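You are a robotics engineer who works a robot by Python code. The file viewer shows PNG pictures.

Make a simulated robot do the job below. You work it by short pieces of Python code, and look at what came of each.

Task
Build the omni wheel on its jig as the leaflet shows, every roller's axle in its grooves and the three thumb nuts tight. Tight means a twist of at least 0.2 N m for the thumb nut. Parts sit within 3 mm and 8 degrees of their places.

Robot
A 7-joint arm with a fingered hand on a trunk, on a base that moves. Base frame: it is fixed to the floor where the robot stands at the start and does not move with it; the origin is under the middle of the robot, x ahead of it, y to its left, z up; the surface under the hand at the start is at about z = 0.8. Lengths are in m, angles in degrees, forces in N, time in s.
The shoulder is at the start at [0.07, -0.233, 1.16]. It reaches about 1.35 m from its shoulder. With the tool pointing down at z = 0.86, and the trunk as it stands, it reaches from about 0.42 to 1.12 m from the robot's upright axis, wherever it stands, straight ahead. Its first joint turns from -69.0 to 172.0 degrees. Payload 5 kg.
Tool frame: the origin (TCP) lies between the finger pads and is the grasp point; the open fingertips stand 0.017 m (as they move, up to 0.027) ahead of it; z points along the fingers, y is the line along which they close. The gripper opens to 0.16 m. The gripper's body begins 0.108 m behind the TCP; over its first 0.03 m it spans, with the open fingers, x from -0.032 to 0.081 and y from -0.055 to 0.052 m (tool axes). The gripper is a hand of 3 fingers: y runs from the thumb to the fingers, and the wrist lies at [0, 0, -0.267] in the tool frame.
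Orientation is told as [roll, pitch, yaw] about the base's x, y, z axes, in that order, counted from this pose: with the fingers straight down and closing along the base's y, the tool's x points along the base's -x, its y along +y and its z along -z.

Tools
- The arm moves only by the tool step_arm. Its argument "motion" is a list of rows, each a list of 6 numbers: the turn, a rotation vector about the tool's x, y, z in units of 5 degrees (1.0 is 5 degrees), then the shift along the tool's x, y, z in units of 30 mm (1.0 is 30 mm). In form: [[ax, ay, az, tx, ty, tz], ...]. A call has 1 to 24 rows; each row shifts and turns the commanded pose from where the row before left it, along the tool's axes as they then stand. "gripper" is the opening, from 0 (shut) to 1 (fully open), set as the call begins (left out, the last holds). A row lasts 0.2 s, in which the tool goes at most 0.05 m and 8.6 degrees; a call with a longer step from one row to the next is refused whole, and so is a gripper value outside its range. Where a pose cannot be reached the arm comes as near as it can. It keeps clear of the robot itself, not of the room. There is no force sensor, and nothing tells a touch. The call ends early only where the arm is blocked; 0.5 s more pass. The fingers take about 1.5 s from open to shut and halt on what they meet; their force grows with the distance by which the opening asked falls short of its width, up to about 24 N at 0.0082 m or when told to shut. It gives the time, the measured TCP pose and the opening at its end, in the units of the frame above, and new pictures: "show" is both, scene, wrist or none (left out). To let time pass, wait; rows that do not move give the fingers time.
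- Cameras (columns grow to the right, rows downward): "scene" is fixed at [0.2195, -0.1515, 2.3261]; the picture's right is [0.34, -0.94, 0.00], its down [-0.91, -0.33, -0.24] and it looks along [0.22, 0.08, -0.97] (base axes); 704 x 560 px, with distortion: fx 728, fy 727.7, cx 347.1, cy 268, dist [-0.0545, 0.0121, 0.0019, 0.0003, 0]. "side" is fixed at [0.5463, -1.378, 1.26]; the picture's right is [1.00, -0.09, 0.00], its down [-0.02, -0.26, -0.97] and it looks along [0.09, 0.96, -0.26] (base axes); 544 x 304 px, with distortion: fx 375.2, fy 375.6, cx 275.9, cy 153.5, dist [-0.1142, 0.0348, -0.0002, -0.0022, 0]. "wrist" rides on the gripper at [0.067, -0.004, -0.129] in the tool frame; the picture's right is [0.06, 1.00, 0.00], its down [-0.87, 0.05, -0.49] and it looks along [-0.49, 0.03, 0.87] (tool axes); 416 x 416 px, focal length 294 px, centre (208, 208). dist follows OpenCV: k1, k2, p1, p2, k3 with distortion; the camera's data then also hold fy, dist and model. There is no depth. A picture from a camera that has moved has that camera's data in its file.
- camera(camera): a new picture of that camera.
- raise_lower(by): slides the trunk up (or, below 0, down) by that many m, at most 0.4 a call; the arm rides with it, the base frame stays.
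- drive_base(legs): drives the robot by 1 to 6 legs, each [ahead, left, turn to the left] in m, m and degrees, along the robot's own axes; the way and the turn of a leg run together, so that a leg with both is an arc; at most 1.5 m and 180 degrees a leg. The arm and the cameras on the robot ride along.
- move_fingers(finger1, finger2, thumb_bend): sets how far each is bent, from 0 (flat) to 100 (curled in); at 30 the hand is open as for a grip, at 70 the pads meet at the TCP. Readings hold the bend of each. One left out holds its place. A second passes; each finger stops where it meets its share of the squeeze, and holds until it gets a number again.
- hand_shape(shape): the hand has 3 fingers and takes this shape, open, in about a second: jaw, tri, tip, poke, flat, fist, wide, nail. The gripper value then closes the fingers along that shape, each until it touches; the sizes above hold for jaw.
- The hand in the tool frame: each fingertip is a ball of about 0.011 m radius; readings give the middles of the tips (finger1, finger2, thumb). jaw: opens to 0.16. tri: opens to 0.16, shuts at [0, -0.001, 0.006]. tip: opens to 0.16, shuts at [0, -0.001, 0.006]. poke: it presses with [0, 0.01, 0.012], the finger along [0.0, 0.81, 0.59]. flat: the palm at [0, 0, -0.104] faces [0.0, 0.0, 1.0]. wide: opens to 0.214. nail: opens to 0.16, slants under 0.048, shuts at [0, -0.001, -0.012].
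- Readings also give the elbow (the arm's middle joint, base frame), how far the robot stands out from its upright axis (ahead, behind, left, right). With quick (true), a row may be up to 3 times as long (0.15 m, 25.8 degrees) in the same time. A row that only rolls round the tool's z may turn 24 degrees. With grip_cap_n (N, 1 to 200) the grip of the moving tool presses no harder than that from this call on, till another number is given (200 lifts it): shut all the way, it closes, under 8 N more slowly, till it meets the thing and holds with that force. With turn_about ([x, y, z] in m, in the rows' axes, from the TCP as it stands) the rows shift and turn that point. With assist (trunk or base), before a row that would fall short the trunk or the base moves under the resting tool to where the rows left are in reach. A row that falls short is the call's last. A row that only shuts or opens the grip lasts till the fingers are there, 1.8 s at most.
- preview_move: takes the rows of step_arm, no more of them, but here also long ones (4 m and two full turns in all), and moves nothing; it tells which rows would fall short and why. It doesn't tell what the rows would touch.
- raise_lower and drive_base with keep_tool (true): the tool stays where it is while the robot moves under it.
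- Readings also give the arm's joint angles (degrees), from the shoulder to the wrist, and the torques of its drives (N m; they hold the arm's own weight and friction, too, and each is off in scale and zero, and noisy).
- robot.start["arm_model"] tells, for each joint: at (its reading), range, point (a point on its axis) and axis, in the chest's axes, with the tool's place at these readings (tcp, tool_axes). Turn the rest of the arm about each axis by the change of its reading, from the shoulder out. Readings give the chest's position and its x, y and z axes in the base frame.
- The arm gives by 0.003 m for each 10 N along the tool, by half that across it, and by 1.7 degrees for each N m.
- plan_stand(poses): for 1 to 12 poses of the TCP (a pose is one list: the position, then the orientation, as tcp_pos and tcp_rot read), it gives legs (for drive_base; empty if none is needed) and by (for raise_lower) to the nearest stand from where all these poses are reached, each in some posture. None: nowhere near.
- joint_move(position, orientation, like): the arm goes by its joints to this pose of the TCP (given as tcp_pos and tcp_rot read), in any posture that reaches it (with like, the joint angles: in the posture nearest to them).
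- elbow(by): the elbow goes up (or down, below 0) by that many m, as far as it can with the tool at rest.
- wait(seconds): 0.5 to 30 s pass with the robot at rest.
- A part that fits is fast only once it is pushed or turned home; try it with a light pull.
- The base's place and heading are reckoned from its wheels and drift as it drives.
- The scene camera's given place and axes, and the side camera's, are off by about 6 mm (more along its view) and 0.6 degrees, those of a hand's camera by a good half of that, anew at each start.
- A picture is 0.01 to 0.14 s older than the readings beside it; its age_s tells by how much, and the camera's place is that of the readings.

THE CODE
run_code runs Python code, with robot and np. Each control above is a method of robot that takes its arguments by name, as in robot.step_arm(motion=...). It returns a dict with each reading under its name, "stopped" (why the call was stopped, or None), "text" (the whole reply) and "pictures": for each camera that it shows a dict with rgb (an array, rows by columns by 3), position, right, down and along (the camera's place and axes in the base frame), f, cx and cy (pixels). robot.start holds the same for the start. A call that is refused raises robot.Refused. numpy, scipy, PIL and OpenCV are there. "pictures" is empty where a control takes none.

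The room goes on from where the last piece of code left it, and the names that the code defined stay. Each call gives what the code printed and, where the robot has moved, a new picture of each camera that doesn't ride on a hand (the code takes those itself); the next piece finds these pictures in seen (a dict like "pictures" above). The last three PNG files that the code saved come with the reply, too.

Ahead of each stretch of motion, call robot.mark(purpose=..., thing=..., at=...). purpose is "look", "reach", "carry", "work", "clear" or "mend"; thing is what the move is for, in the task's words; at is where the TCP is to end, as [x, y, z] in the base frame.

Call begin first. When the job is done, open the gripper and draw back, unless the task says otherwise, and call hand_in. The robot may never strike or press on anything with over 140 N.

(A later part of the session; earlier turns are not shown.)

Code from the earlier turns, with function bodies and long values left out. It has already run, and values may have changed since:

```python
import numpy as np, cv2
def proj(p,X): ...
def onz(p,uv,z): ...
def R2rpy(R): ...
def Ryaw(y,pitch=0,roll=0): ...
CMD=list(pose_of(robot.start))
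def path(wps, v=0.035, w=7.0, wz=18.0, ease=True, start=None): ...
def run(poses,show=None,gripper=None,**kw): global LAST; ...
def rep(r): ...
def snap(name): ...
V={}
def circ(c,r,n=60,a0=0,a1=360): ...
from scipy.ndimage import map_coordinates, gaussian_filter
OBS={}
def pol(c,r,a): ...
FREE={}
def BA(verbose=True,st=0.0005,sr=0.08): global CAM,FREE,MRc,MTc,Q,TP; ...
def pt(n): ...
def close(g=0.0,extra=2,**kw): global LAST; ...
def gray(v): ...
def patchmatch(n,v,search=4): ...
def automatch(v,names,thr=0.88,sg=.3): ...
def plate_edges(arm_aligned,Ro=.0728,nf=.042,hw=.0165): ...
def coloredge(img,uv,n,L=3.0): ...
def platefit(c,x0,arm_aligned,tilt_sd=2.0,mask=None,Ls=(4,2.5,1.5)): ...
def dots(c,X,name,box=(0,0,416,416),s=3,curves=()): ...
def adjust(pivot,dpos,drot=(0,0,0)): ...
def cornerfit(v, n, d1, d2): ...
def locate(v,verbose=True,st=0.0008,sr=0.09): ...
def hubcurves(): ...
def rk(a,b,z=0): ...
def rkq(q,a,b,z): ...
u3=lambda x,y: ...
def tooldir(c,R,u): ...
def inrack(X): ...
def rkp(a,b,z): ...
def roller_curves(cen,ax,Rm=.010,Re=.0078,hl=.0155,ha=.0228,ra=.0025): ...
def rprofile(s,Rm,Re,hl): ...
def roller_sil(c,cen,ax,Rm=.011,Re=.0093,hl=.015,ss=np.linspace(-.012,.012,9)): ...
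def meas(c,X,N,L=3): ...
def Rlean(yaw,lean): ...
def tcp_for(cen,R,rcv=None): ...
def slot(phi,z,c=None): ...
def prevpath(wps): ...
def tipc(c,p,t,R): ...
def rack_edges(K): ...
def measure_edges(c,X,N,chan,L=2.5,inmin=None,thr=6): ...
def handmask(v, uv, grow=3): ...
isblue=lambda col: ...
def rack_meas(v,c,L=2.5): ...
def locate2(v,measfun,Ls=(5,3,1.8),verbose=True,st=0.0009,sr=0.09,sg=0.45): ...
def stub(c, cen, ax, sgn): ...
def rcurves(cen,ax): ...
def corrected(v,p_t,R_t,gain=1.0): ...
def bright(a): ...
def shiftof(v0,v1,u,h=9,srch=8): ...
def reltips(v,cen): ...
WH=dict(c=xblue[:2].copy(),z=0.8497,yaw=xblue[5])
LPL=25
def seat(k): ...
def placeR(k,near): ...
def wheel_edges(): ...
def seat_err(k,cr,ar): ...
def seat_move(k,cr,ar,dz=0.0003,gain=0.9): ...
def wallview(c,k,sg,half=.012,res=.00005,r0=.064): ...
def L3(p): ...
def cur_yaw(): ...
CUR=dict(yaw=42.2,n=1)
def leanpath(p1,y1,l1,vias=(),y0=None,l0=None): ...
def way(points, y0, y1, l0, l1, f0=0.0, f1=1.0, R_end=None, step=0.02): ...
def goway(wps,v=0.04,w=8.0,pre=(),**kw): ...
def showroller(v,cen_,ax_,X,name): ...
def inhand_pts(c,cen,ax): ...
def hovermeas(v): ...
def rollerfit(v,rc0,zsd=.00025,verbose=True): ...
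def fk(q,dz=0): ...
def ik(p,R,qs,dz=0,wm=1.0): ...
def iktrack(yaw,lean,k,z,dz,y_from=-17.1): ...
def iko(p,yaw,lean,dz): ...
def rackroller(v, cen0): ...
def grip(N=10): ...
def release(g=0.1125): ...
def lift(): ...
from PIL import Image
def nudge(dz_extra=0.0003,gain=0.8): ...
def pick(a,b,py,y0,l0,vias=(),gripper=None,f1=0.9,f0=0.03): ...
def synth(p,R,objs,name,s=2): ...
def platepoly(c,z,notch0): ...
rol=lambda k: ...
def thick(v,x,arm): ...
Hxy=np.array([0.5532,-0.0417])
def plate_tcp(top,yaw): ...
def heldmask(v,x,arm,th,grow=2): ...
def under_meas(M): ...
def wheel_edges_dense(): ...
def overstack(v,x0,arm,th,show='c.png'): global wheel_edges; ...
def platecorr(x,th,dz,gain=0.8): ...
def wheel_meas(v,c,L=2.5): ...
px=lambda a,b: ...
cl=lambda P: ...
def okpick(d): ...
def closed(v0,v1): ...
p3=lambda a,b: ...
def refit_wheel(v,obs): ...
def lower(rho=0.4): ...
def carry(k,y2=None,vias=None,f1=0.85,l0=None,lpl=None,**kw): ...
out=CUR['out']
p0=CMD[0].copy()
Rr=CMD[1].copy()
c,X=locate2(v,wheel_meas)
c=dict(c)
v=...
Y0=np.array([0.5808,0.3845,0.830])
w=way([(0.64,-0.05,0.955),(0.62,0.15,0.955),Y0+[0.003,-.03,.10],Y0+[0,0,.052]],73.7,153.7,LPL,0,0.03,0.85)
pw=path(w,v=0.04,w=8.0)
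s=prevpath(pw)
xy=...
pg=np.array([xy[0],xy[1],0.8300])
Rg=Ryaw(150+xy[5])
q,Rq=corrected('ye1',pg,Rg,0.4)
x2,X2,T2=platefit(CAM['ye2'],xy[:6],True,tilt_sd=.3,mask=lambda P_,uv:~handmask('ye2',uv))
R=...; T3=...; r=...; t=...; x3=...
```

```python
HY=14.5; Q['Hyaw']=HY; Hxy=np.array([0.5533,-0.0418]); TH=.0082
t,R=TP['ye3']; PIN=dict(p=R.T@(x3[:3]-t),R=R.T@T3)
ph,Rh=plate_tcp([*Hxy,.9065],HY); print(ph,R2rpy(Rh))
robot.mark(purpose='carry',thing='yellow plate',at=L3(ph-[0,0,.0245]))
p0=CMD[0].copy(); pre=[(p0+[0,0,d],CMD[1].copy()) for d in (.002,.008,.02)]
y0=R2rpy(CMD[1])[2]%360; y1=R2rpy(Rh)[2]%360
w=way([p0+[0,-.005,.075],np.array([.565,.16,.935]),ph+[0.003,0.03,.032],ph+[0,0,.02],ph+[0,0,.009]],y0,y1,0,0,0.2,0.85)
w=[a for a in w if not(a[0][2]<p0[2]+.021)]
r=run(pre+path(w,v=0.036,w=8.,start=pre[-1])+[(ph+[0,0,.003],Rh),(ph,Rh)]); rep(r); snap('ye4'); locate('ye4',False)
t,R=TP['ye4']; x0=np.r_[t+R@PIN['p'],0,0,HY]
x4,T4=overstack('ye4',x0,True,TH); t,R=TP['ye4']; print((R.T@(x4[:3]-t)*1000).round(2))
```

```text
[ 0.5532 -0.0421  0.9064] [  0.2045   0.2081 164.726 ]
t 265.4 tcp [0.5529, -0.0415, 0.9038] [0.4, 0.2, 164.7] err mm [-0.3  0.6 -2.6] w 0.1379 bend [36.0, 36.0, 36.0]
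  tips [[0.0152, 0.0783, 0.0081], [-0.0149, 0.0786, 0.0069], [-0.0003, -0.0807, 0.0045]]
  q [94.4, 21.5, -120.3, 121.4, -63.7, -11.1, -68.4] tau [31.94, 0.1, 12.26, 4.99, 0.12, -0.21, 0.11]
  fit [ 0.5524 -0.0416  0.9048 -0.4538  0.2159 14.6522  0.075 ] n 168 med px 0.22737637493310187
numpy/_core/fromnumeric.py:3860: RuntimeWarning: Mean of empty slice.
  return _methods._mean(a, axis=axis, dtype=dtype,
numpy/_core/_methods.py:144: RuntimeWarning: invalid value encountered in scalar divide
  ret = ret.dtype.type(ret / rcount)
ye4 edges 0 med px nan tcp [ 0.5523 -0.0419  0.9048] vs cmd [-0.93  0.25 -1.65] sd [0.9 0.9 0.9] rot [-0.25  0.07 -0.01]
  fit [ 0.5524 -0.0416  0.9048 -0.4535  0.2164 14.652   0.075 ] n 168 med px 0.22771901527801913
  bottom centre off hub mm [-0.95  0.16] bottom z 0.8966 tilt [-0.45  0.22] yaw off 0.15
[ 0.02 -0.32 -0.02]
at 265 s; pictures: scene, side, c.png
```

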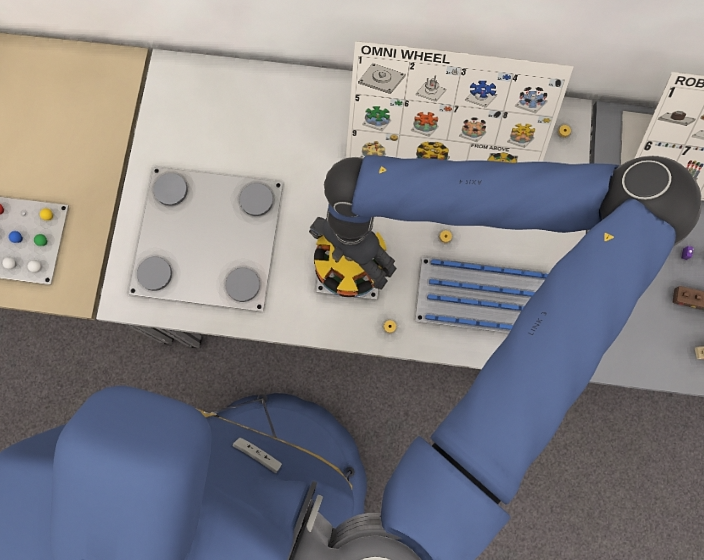

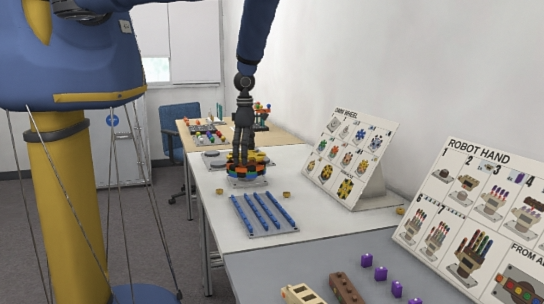

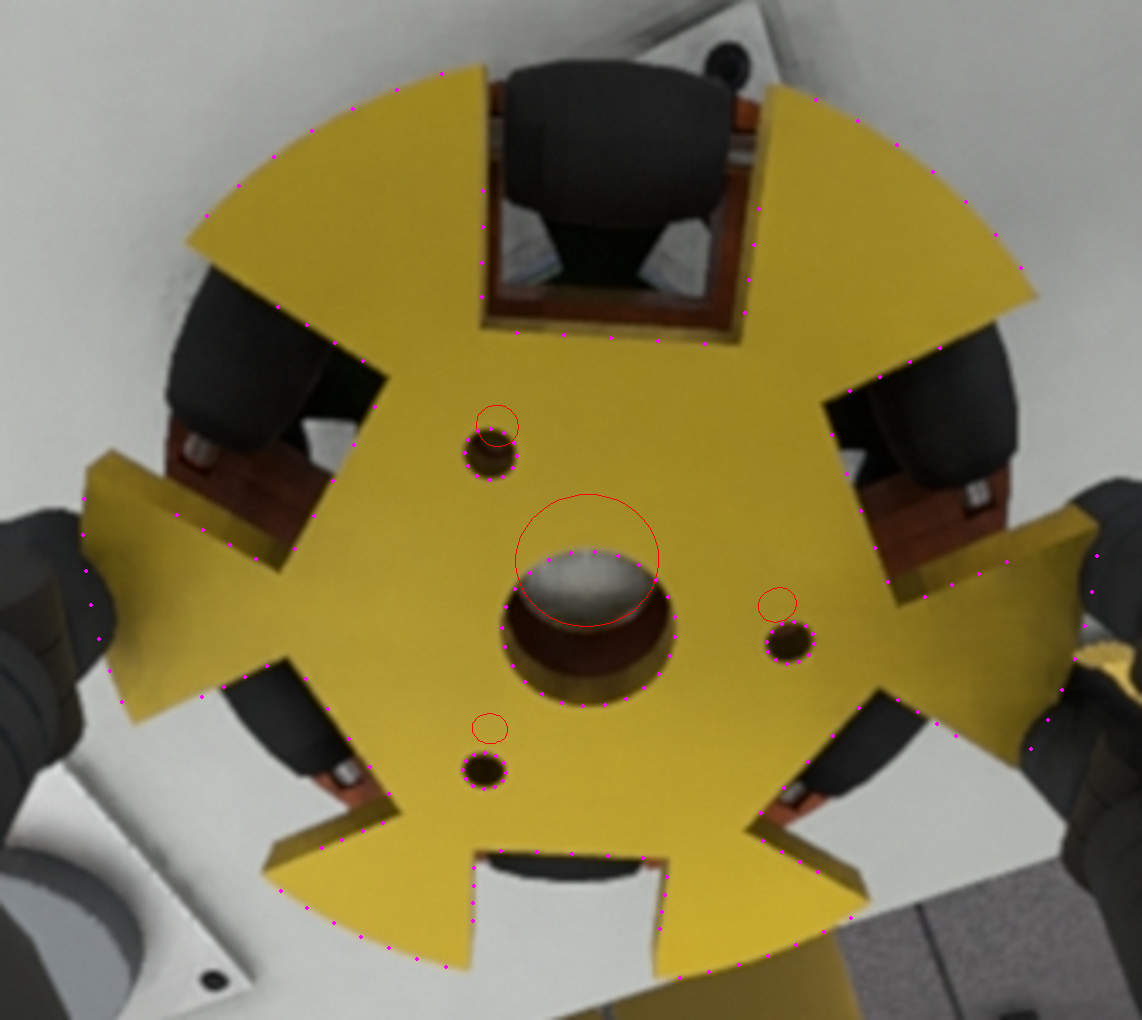

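```python
pb=lambda a,b:np.array([a/3.4+39.5,b/3.4+9.5])
def blobd(v,uv,r=7):
    g=gray(v); u=np.array(uv,float)
    for it in range(4):
        ys,xs=np.mgrid[-r:r+1,-r:r+1]; W=map_coordinates(g,[ys+u[1],xs+u[0]],order=1); m=(xs**2+ys**2<=r*r)
        lo,hi=np.percentile(W[m],8),np.percentile(W[m],90); w=np.clip((hi*.6+lo*.4-W)/((hi-lo)*.3),0,1)*m; u=u+[(w*xs).sum()/w.sum(),(w*ys).sum()/w.sum()]
    return u
P=[]
for v,uv in (('or4',pb(240,971)),('or5',pb(238,999)),('or7',pb(264,936))):
    u=blobd(v,uv); X=np.ravel(onz(CAM[v],np.array([u]),.8062)); P.append(X); print(v,u,X)
FREE['trS']=np.mean(P,0)
OBS[('ye4','trS')]=(blobd('ye4',pb(213,981)),.4)
dj=np.mean([blobd(v,uv,10)-proj(CAM[v],pt('jFR'))[0] for v,uv in (('or4',pb(715,66)),('or5',pb(720,68)))],0); print(dj)
OBS[('ye4','jFR')]=(pb(727,66)-dj*0,.6)
def wheel_meas(v,c,L=2.5):
    X,N=wheel_edges(); a=V[v]['rgb'].astype(float)
    if WH['col']=='blue': ch=a[:,:,2]-a[:,:,0]; ins=lambda col:(col[:,2]-col[:,0]>55)&(col[:,2]>95)
    elif WH['col']=='green': ch=a[:,:,1]-(a[:,:,0]+a[:,:,2])/2; ins=lambda col:(col[:,1]-col[:,0]>30)&(col[:,1]>65)
    elif WH['col']=='yellow': ch=(a[:,:,0]+a[:,:,1])/2-a[:,:,2]; ins=lambda col:((col[:,0]+col[:,1])/2-col[:,2]>45)&(col[:,0]>80)
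    else: ch=(a[:,:,0]-a[:,:,1])*3; ins=lambda col:(col[:,0]-col[:,1]>20)&(col[:,0]>1.6*col[:,1])
    e,n,ok=measure_edges(c,X,N,ch,L,ins); ok&=~handmask(v,e)|(WH['col']=='orange'); return X,e,n,ok
locate('ye4'); x,X,Tm=platefit(CAM['ye4'],x4[:6],True,mask=lambda P_,uv:~handmask('ye4',uv)); print('by screws only',((x[:2]-Hxy)*1000).round(2))
x4,T4=overstack('ye4',x4[:6],True,TH)
```

```text
or4 [110.4086 295.2827] [0.4057 0.1085 0.8062]
or5 [109.4657 303.5766] [0.4057 0.1084 0.8062]
or7 [117.3392 284.8014] [0.4054 0.1085 0.8062]
[0.5498 2.1206]
ye4 n 2 maxres 1.1 tcp [ 0.5532 -0.0421  0.9048] [  0.46   0.22 164.74] vs cmd [-0.02  0.05 -1.61]
  fit [ 0.5533 -0.0418  0.9048 -0.4573  0.2002 14.6745  0.0748] n 168 med px 0.22698803770847104
by screws only [0.   0.02]
  fit [ 0.5533 -0.0418  0.9048 -0.4573  0.2002 14.6745  0.0748] n 168 med px 0.22698803770847104
ye4 edges 46 med px 0.29 tcp [ 0.5545 -0.042   0.9056] vs cmd [ 1.24  0.09 -0.82] sd [0.13 0.11 0.22] rot [-0.25  0.07 -0.  ]
  fit [ 0.5546 -0.0417  0.9056 -0.4612  0.21   14.6603  0.0749] n 168 med px 0.2275307669424149
  bottom centre off hub mm [ 1.23 -0.01] bottom z 0.8974 tilt [-0.46  0.21] yaw off 0.16
at 265 s; pictures: c.png
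```

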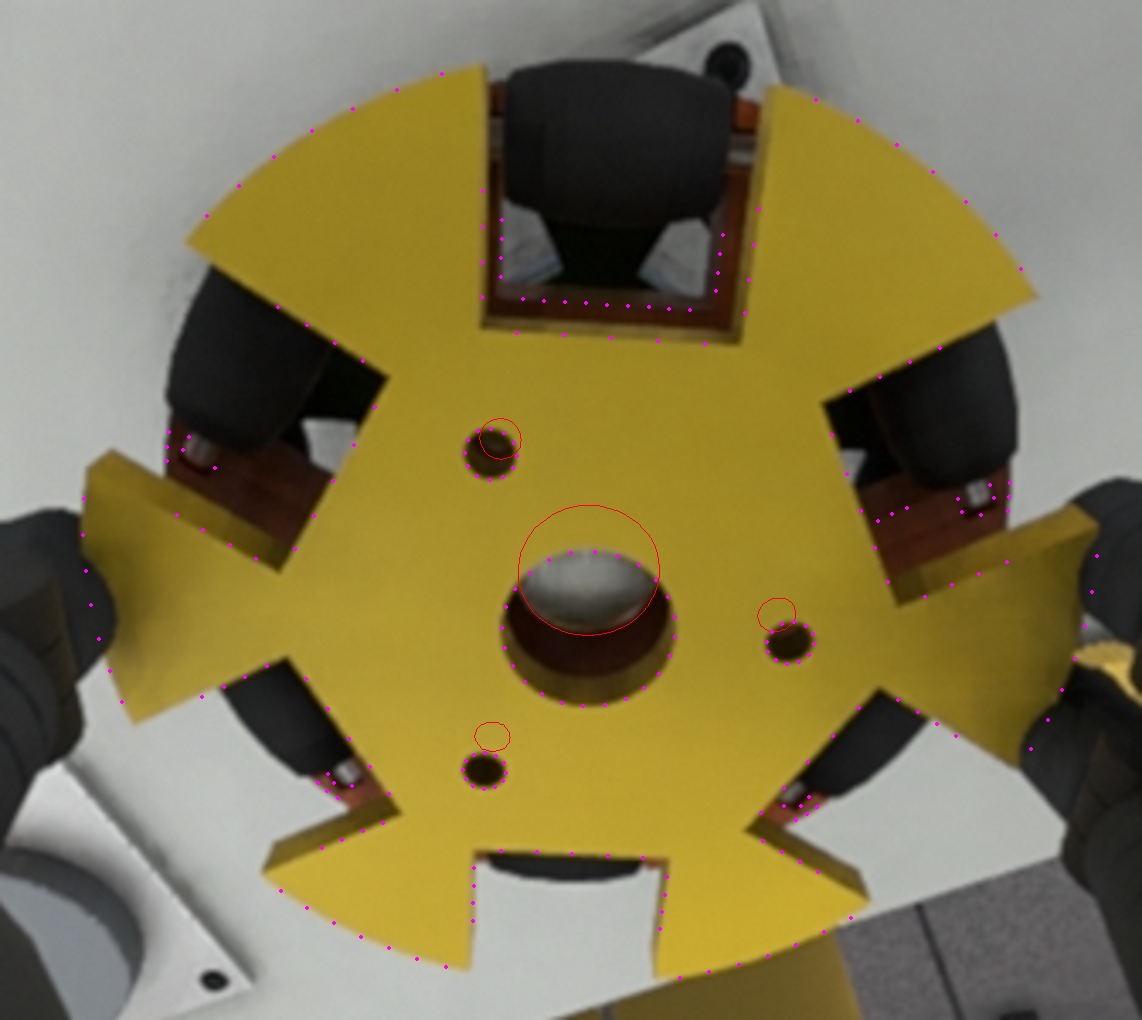

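```python
xx=x4.copy(); xx[:2]=Hxy+[.0003,0]; q,Rq=platecorr(xx,TH,-0.0085,0.5)
r=run([(q+[0,0,d],Rq) for d in (.007,.0055,.004,.002,0)]); rep(r); snap('ye5')
c=CAM['ye4']; 
locate('ye5',False); u=proj(CAM['ye5'],pt('trS'))[0]; OBS[('ye5','trS')]=(blobd('ye5',u),.4); locate('ye5')
x5,X5,T5=platefit(CAM['ye5'],np.r_[Hxy,.8965,0,0,HY],True,mask=lambda P_,uv:~handmask('ye5',uv)); t,R=TP['ye5']; print((R.T@(x5[:3]-t)*1000).round(2))
dots(CAM['ye5'],X5,'c.png',(40,10,376,310),3.4,curves=[circ(pt('post'),.012)]+[circ(pt('s%d'%i),.003) for i in range(3)])
```

```text
t 266.9 tcp [0.5536, -0.0411, 0.897] [-0.1, 0.7, 164.6] err mm [ 0.6  1.1 -0.9] w 0.1378 bend [36.0, 36.0, 36.0]
  tips [[0.0141, 0.0794, 0.0069], [-0.0155, 0.0784, 0.0069], [-0.0003, -0.0807, 0.0045]]
  q [95.2, 21.4, -120.9, 121.9, -62.9, -11.4, -68.0] tau [30.95, -0.17, 11.95, 5.22, 0.26, 0.04, -0.07]
ye5 n 1 maxres 0.5 tcp [ 0.5524 -0.0415  0.8972] [  0.     0.66 164.59] vs cmd [-0.62  0.68 -0.71]
  fit [ 0.5525 -0.0414  0.8971  0.0735 -0.4471 14.4372  0.001 ] n 169 med px 0.27419995067406894
[ 0.05 -0.17  0.13]
at 267 s; pictures: scene, side, c.png
```

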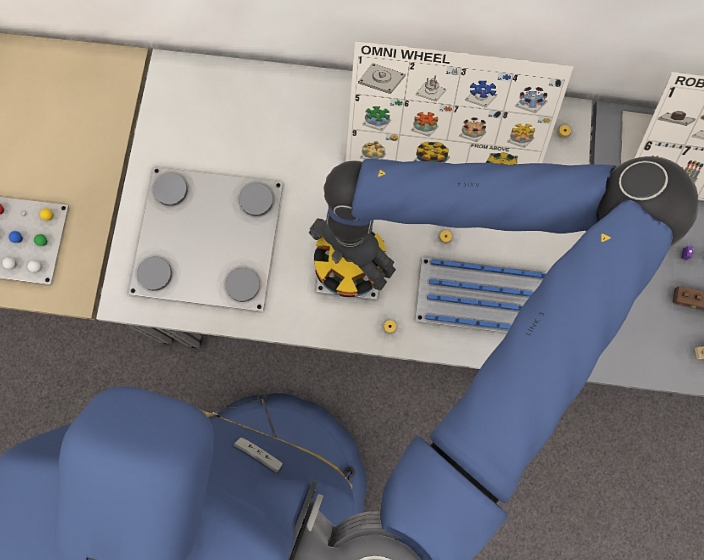

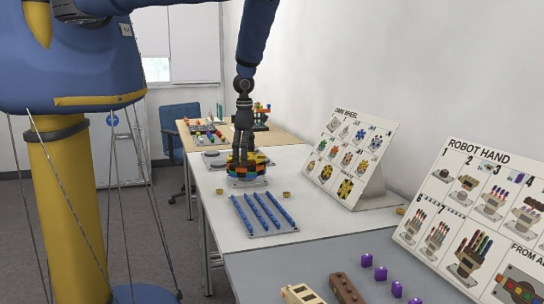

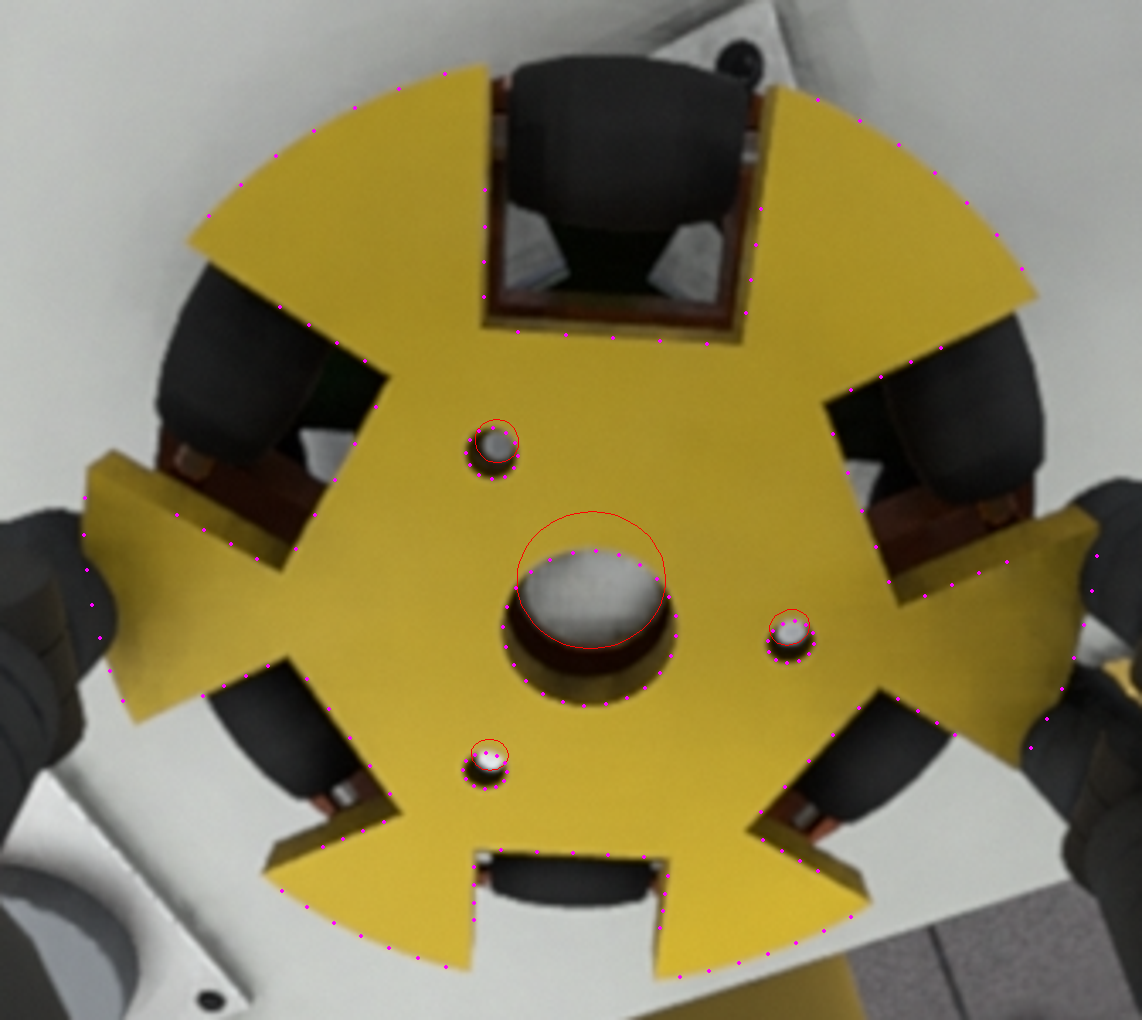

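```python
q,Rq=adjust(x5[:3],(0.0003,-0.0003,0),(0,0.3,0))
r=run([(q-[0,0,d],Rq) for d in (.003,.007,.011,.014,.0158)]); rep(r); snap('ye6'); locate('ye6',False); u=proj(CAM['ye6'],pt('trS'))[0]; OBS[('ye6','trS')]=(blobd('ye6',u),.4); locate('ye6')
x7,X7,T7=platefit(CAM['ye6'],np.r_[Hxy,.882,0,0,HY],True,tilt_sd=2,mask=lambda P_,uv:~handmask('ye6',uv))
t,R=TP['ye6']; print((R.T@(x7[:3]-t)*1000).round(2))
dots(CAM['ye6'],X7,'c.png',(40,10,376,330),3.2,curves=[circ(pt('post'),.012)]+[circ(pt('s%d'%i),.003) for i in range(3)])
```

```text
t 268.2 tcp [0.5537, -0.0403, 0.8892] [-0.1, 0.3, 164.6] err mm [0.4 2.2 7.1] w 0.1368 bend [36.0, 36.0, 36.0]
  tips [[0.0154, 0.0792, 0.0058], [-0.0151, 0.0789, 0.0061], [-0.0002, -0.0796, 0.0052]]
  q [94.3, 21.5, -121.1, 120.8, -62.4, -11.5, -69.1] tau [25.3, -0.11, 6.62, 2.13, 0.52, -0.83, -0.09]
ye6 n 1 maxres 0.0 tcp [ 0.5536 -0.041   0.8898] [ -0.08   0.27 164.62] vs cmd [0.27 1.45 7.71]
  fit [ 0.5534 -0.0415  0.8866  2.6017 -8.4313 14.145   0.992 ] n 120 med px 0.4410728439166042
[-0.1   0.47  3.26]
at 268 s; pictures: scene, side, c.png
```

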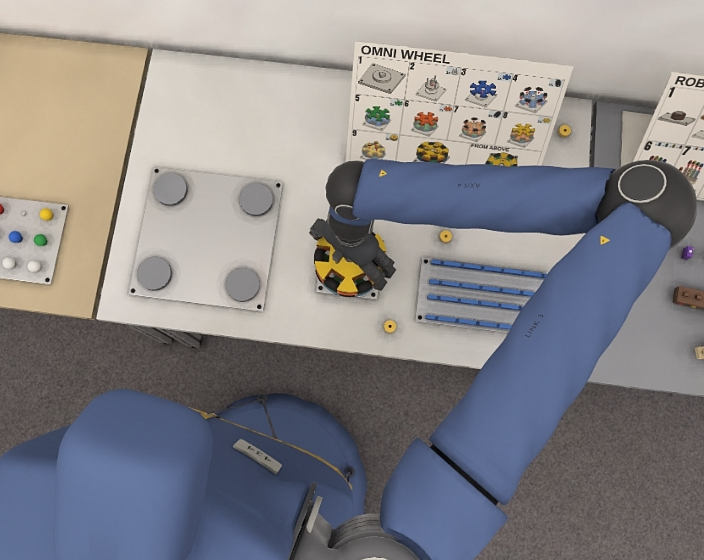

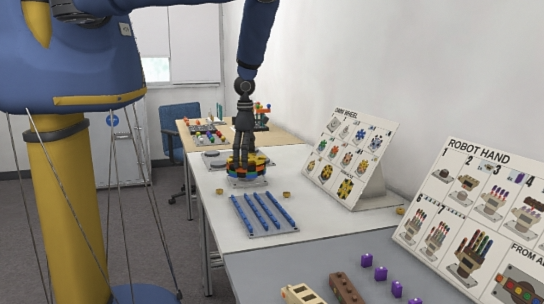

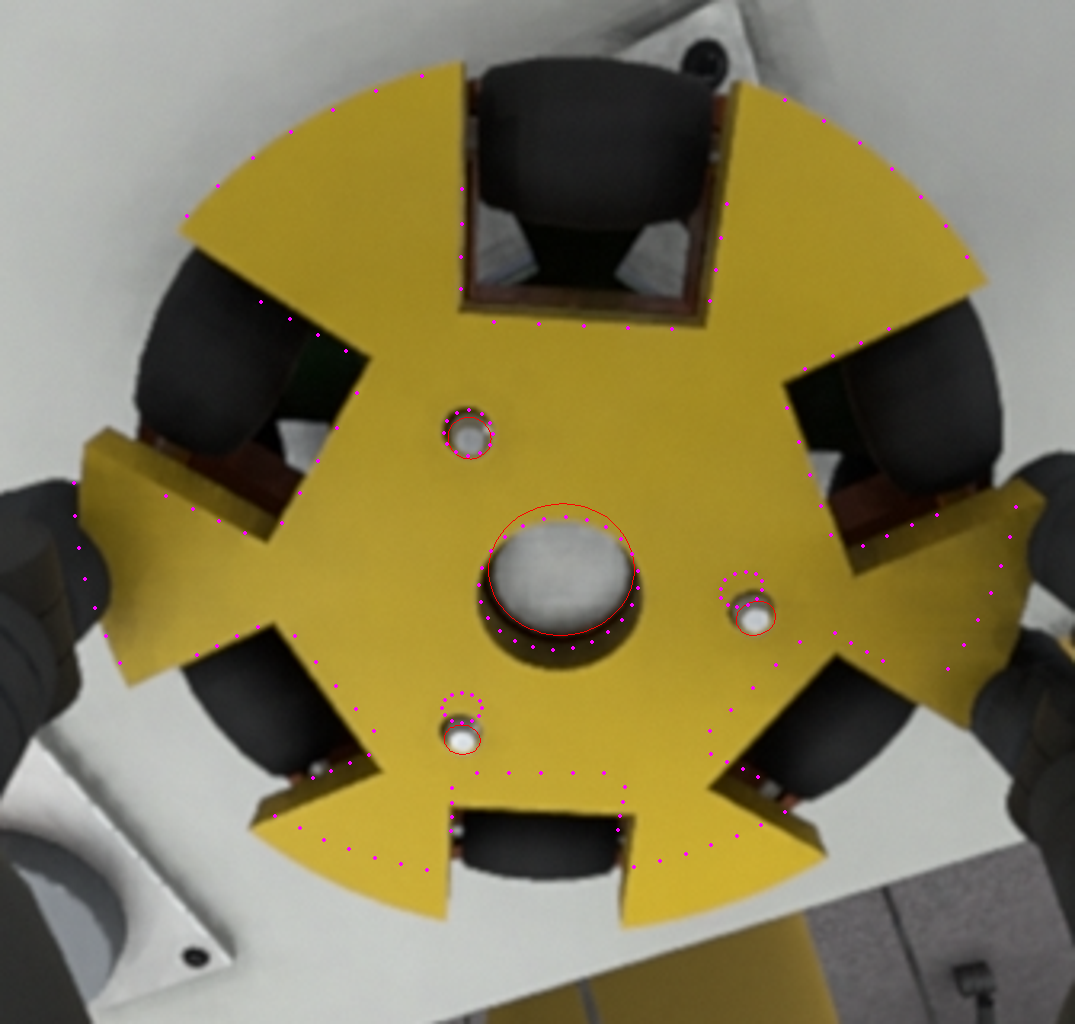

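```python
t,R=TP['ye6']
x7,X7,T7=platefit(CAM['ye6'],np.r_[t+R@PIN['p'],0,0,HY],True,tilt_sd=2,mask=lambda P_,uv:~handmask('ye6',uv)); print((R.T@(x7[:3]-t)*1000).round(2))
c=dict(CAM['ye6']); c['rgb']=bright(c['rgb'])
Tm=T7; cl=lambda P:np.r_[P,P[:1]]
dots(c,X7,'c.png',(60,10,380,320),3.6,curves=[circ(x7[:3]-[0,0,.0082],.0128)]+[circ(pol([*x7[:2],.8937],.03,x7[5]+120*i),.002) for i in range(3)])
dots(c,X7,'b.png',(170,120,290,255),8,curves=[circ(x7[:3]-[0,0,.0082],.0128)]+[circ(pol([*x7[:2],.8937],.03,x7[5]+120*i),.002) for i in range(3)])
Image.fromarray(seen['side']['rgb']).crop((215,135,285,195)).resize((1120,960),Image.BICUBIC).save('a.png')
```

```text
fit [ 0.5534 -0.0416  0.8913  0.1752 -0.1569 14.4952 -0.0795] n 169 med px 0.18041563345338377
[-0.04  0.61 -1.49]
at 268 s; pictures: c.png, b.png, a.png
```

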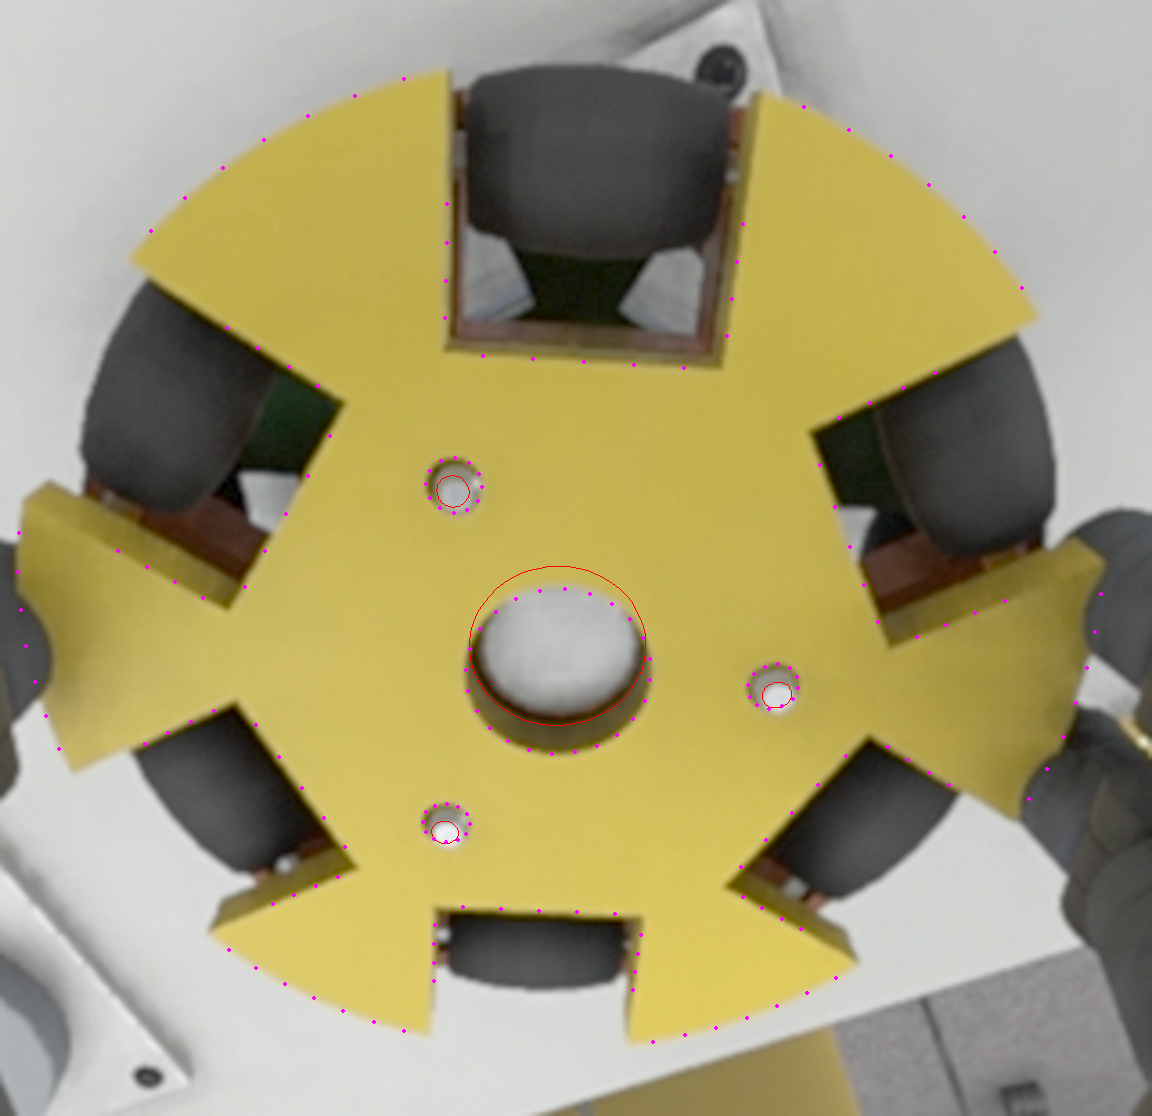

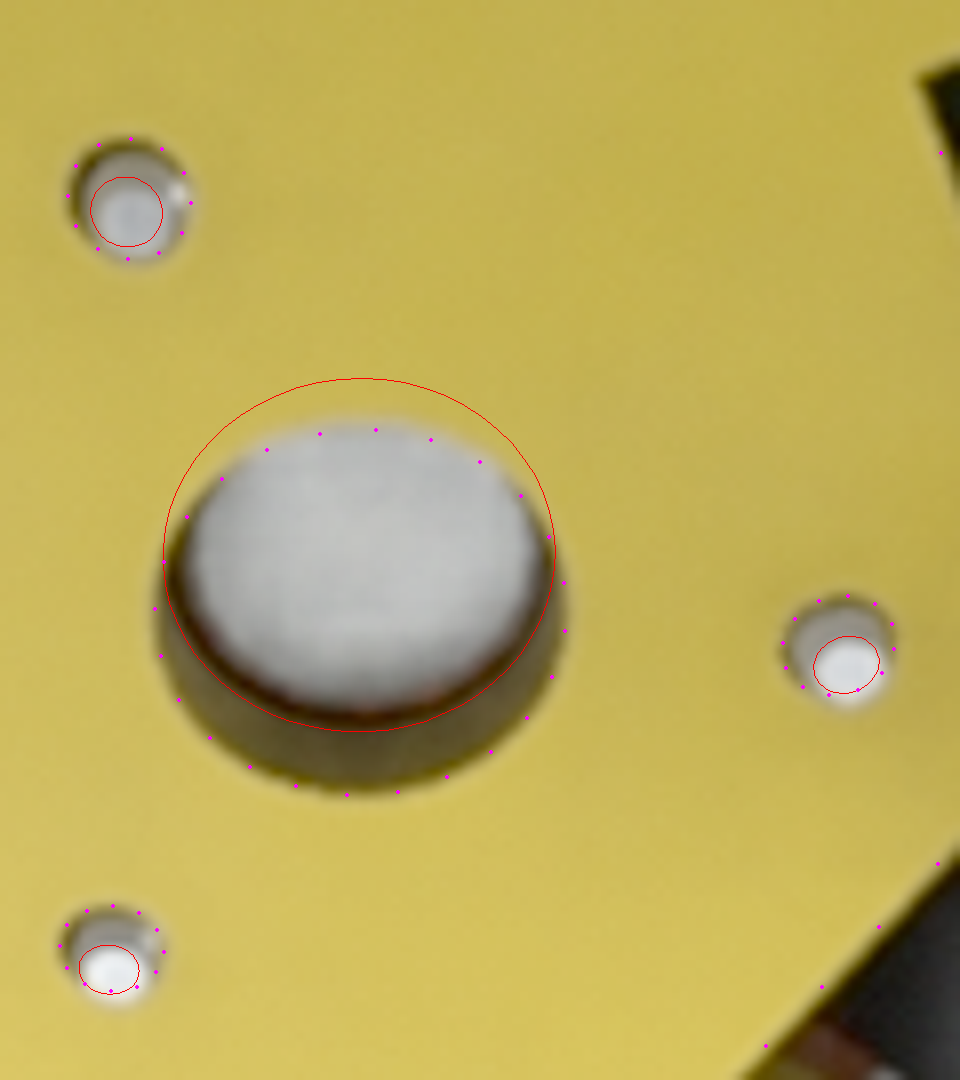

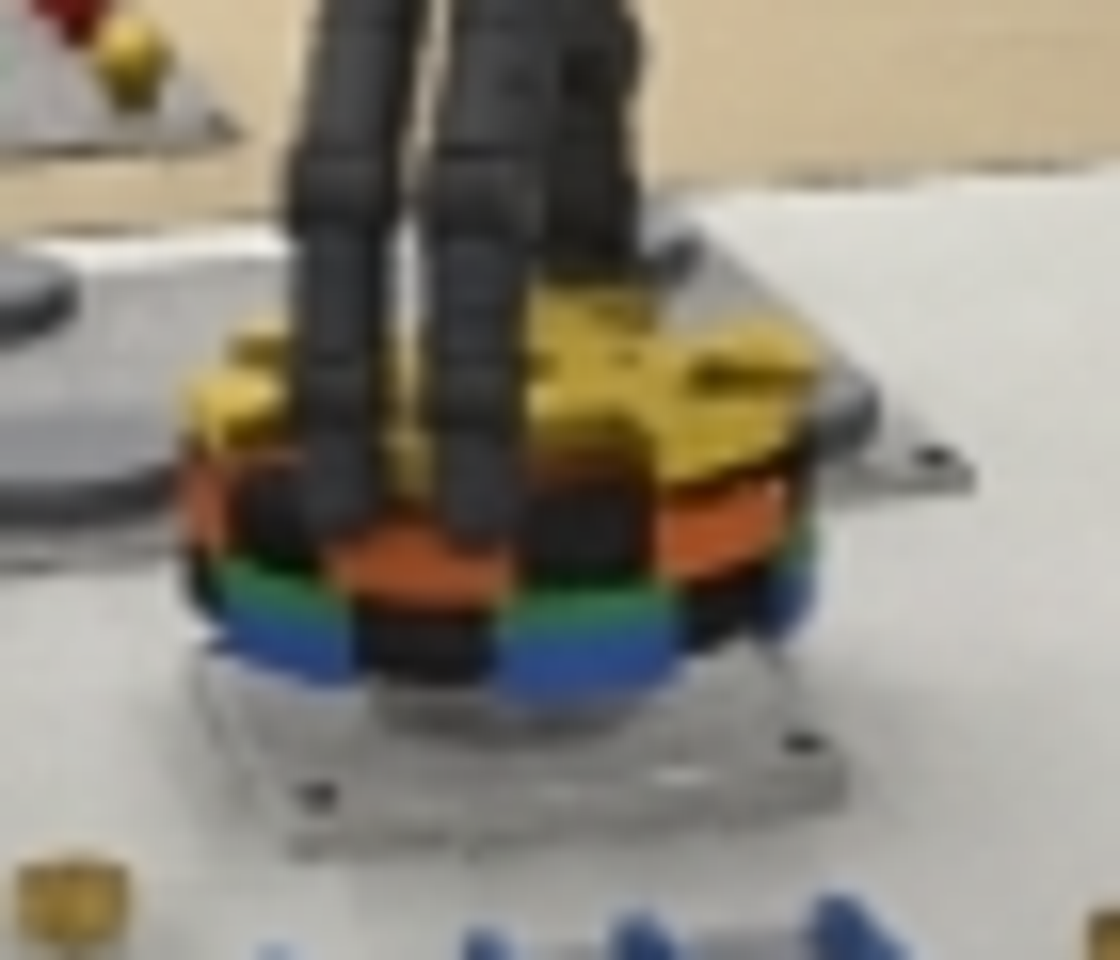

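```python
robot.mark(purpose='mend',thing='yellow plate',at=L3(CMD[0]+[0,0,.003]))
p0=CMD[0].copy(); Rr=CMD[1].copy(); s_=np.array([-.0001,-.0006,0])
r=run([(p0+[0,0,.004],Rr),(p0+s_*.5+[0,0,.0075],Rr),(p0+s_+[0,0,.0085],Rr),(p0+s_+[0,0,.0085],Rr),(p0+s_+[0,0,.007],Rr),(p0+s_+[0,0,.0055],Rr),(p0+s_+[0,0,.004],Rr)]); rep(r)
def yel(v):
    snap(v); locate(v,False); u=proj(CAM[v],pt('trS'))[0]; OBS[(v,'trS')]=(blobd(v,u),.4); locate(v); t,R=TP[v]
    x,X,Tm=platefit(CAM[v],np.r_[t+R@(PIN['p']+[0,0,-.001]),0,0,HY],True,tilt_sd=2,mask=lambda P_,uv:~handmask(v,uv)); print((R.T@(x[:3]-t)*1000).round(2))
    c=dict(CAM[v]); c['rgb']=bright(c['rgb']); dots(c,X,'c.png',(60,10,380,320),3.6,curves=[circ(pol([*x[:2],.8937],.03,x[5]+120*i),.002) for i in range(3)]); return x
x7=yel('ye7')
```

```text
t 269.9 tcp [0.5546, -0.0411, 0.8861] [-0.2, 0.2, 164.6] err mm [1.4 2.  0. ] w 0.1368 bend [36.0, 36.0, 36.0]
  tips [[0.0154, 0.0792, 0.0058], [-0.0151, 0.0789, 0.0061], [-0.0009, -0.0806, 0.0049]]
  q [94.0, 21.7, -121.1, 120.9, -62.3, -11.8, -69.2] tau [32.75, 0.33, 11.95, 4.44, 0.06, -0.32, -0.12]
ye7 n 1 maxres 0.7 tcp [ 0.5534 -0.0421  0.8871] [ -0.23   0.14 164.64] vs cmd [0.13 0.98 1.04]
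  fit [ 0.5533 -0.0424  0.8874  0.3358  0.0038 14.5096 -0.0877] n 169 med px 0.17666368828276252
[-0.    0.35 -0.29]
at 270 s; pictures: scene, side, c.png
```

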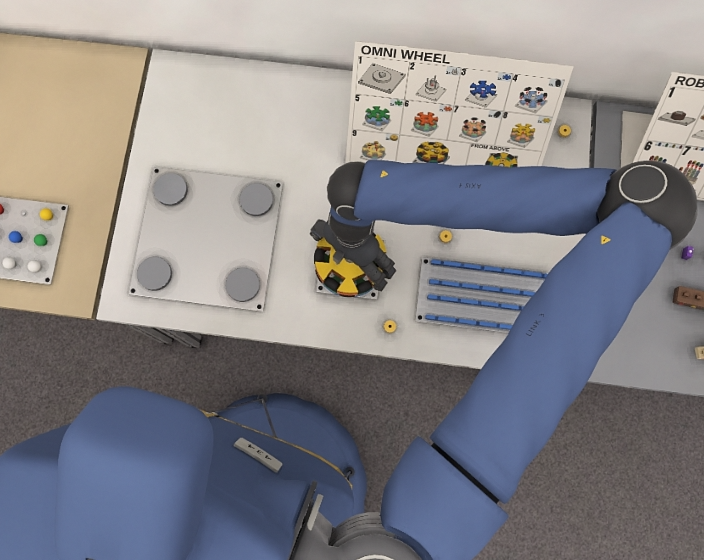

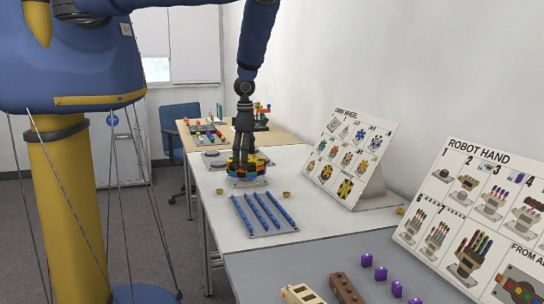

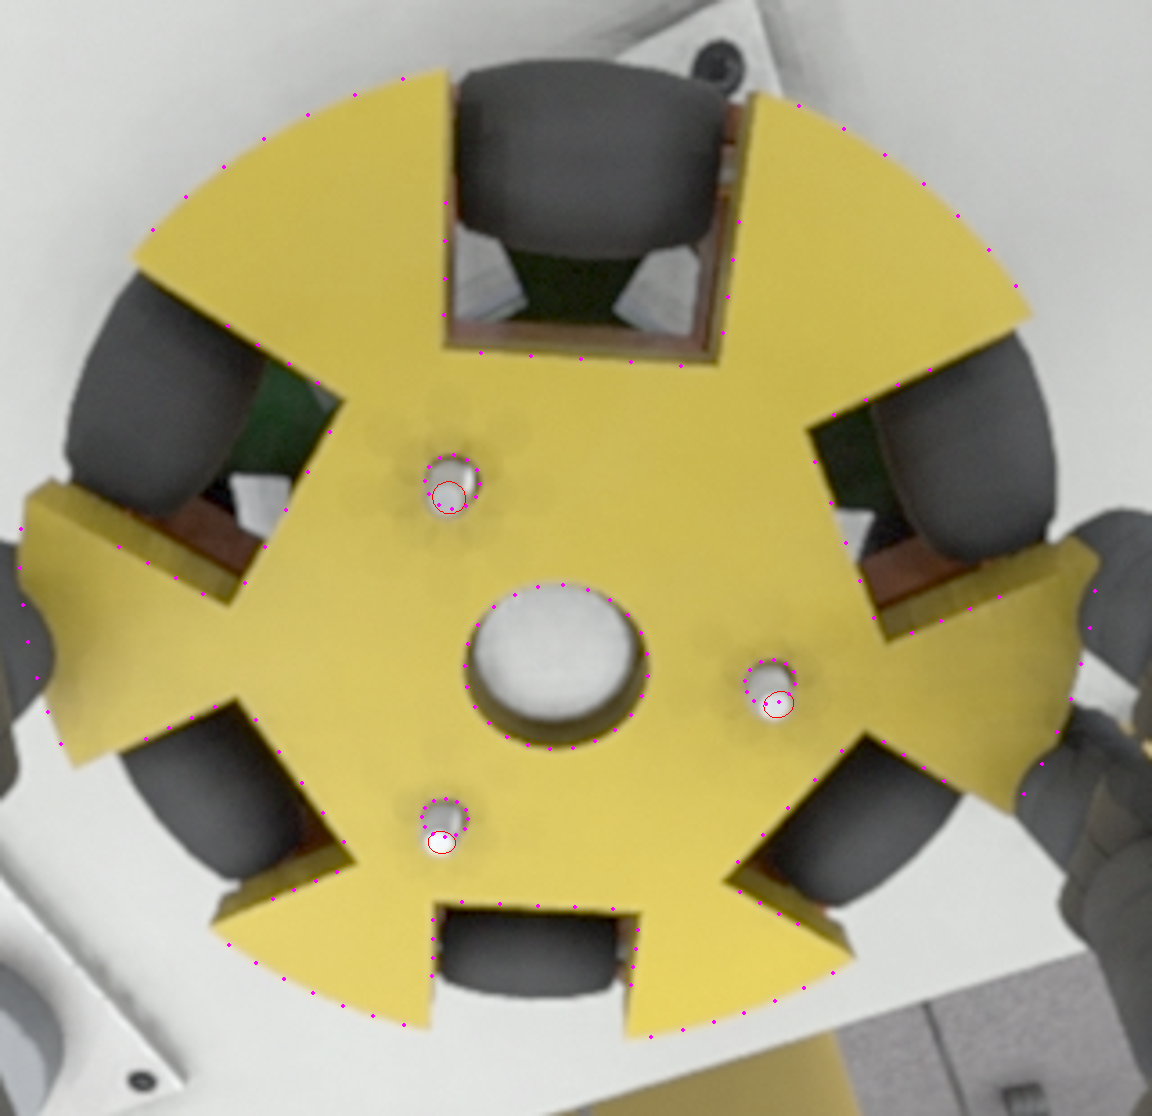

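```python
robot.mark(purpose='carry',thing='yellow plate',at=L3(CMD[0]-[0,0,.005]))
p0=CMD[0].copy()+[0,.0002,0]; Rr=CMD[1].copy()
r=run([(p0-[0,0,d],Rr) for d in (.0015,.003,.0045,.0056)]); rep(r); x8=yel('ye8')
```

```text
t 270.9 tcp [0.5537, -0.0417, 0.882] [0.0, 0.3, 164.6] err mm [0.5 1.2 1.5] w 0.1328 bend [37.0, 37.0, 37.0]
  tips [[0.015, 0.0762, 0.0054], [-0.0154, 0.0754, 0.0072], [-0.0004, -0.0784, 0.0054]]
  q [93.7, 21.5, -121.3, 120.6, -62.3, -12.0, -69.3] tau [30.31, -0.18, 11.0, 4.34, 0.24, -0.46, -0.01]
ye8 n 1 maxres 0.2 tcp [ 0.5533 -0.0422  0.8825] [ -0.01   0.25 164.59] vs cmd [0.03 0.69 1.96]
  fit [ 0.5531 -0.0423  0.8827  0.1645 -0.0663 14.5895 -0.0632] n 155 med px 0.15888978938105527
[-0.14  0.2  -0.26]
at 271 s; pictures: scene, side, c.png
```

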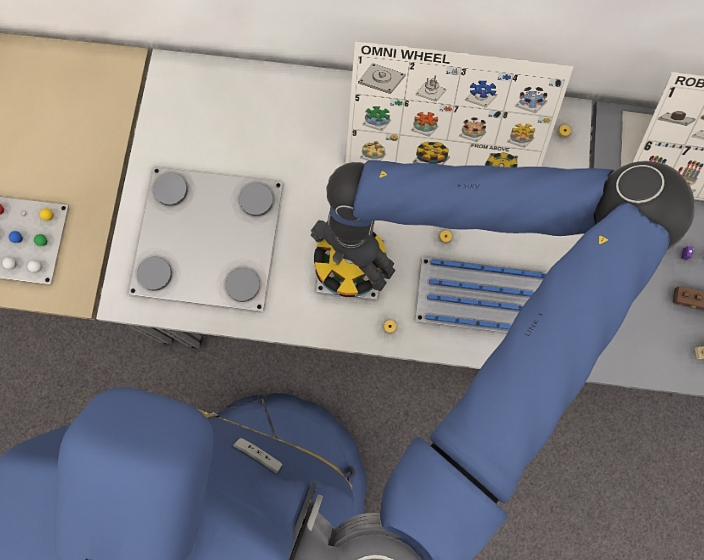

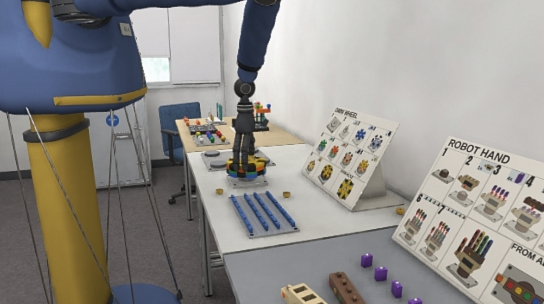

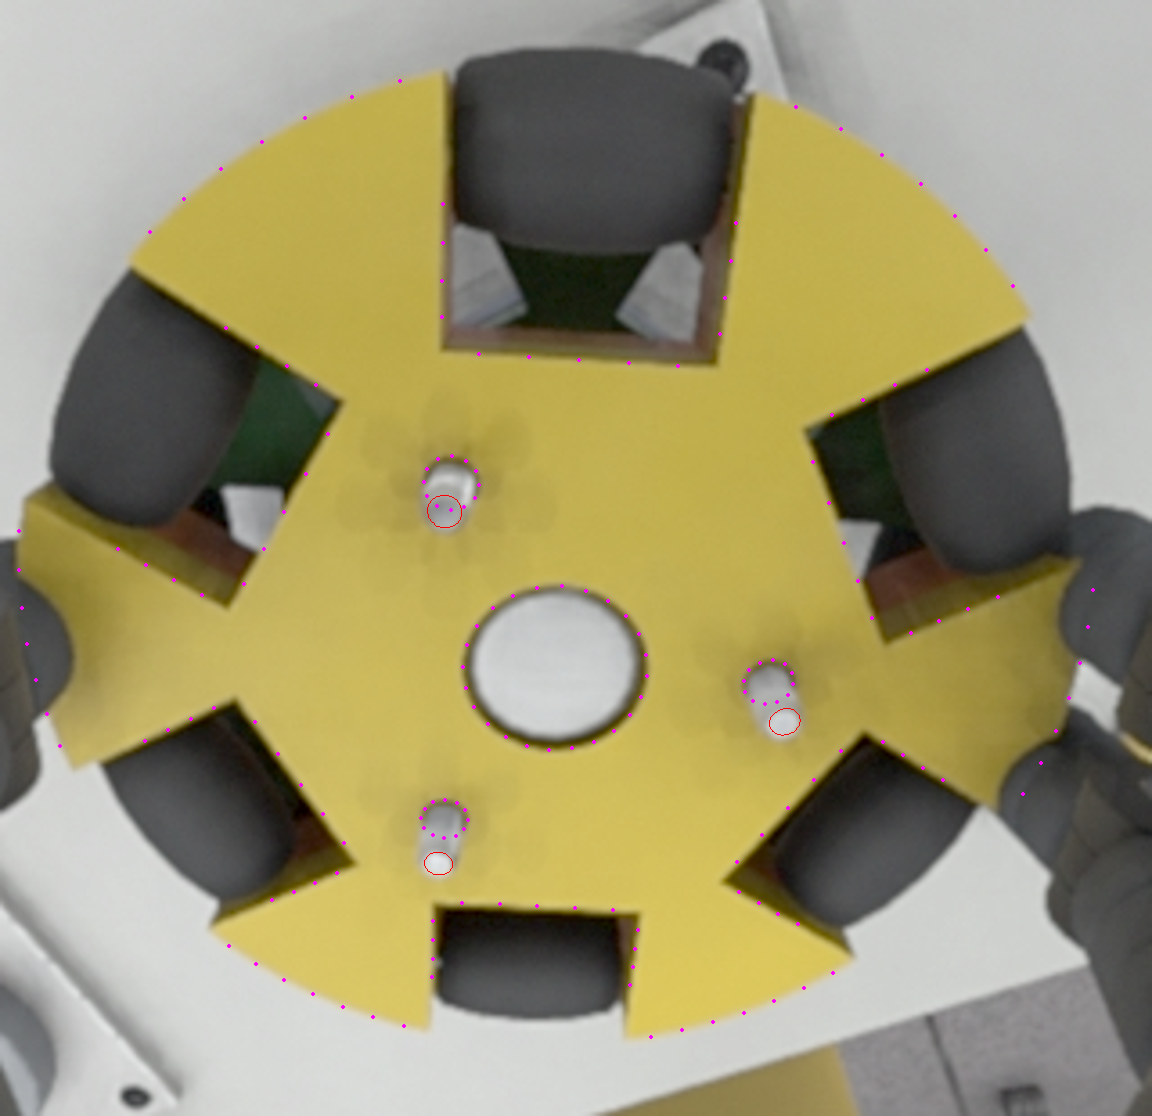

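```python
p0=CMD[0].copy(); Rr=CMD[1].copy()
robot.mark(purpose='clear',thing='yellow plate',at=L3(p0+[0,0,.05]))
r=run([(p0+[0,0,.0015],Rr)]*3+[(p0+[0,0,d],Rr) for d in (.008,.024,.04,.05)],gripper=1.0); rep(r); v='ye9'; snap(v); locate(v,False)
u=proj(CAM[v],pt('trS'))[0]; OBS[(v,'trS')]=(blobd(v,u),.4); locate(v)
x9,X9,T9=platefit(CAM[v],np.r_[Hxy,.8825,0,0,HY],True,tilt_sd=2)
dots(CAM[v],X9,'c.png',(70,10,350,260),4,curves=[circ(pt('post'),.012)]+[circ(pt('s%d'%i),.003) for i in range(3)],)
print(proj(CAM[v],[pt(n) for n in ('jFR','post','s0','s1','s2')]))
Image.fromarray(seen['side']['rgb']).crop((205,135,305,210)).resize((1200,900),Image.BICUBIC).save('a.png')
```

```text
t 272.8 tcp [0.5537, -0.0417, 0.9303] [-0.2, 0.3, 164.6] err mm [ 0.5  1.2 -0.2] w 0.1598 bend [30.0, 30.0, 30.0]
  tips [[0.015, 0.0908, 0.0068], [-0.0146, 0.0911, 0.0055], [0.0007, -0.0919, 0.0049]]
  q [97.6, 22.3, -119.3, 123.6, -63.9, -8.6, -67.1] tau [31.35, 0.38, 12.08, 3.96, 0.14, 0.12, 0.02]
ye9 n 1 maxres 0.1 tcp [ 0.553  -0.0415  0.9301] [ -0.21   0.22 164.63] vs cmd [-0.28  1.37 -0.35]
  fit [ 0.5533 -0.0424  0.8827 -0.0012 -0.0613 14.5483  0.0102] n 180 med px 0.1887701201147524
[[250.9153  29.3897]
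 [213.1923 160.4477]
 [190.2007 123.3976]
 [187.7741 203.5014]
 [262.0544 170.6048]]
at 273 s; pictures: scene, side, c.png, a.png
```

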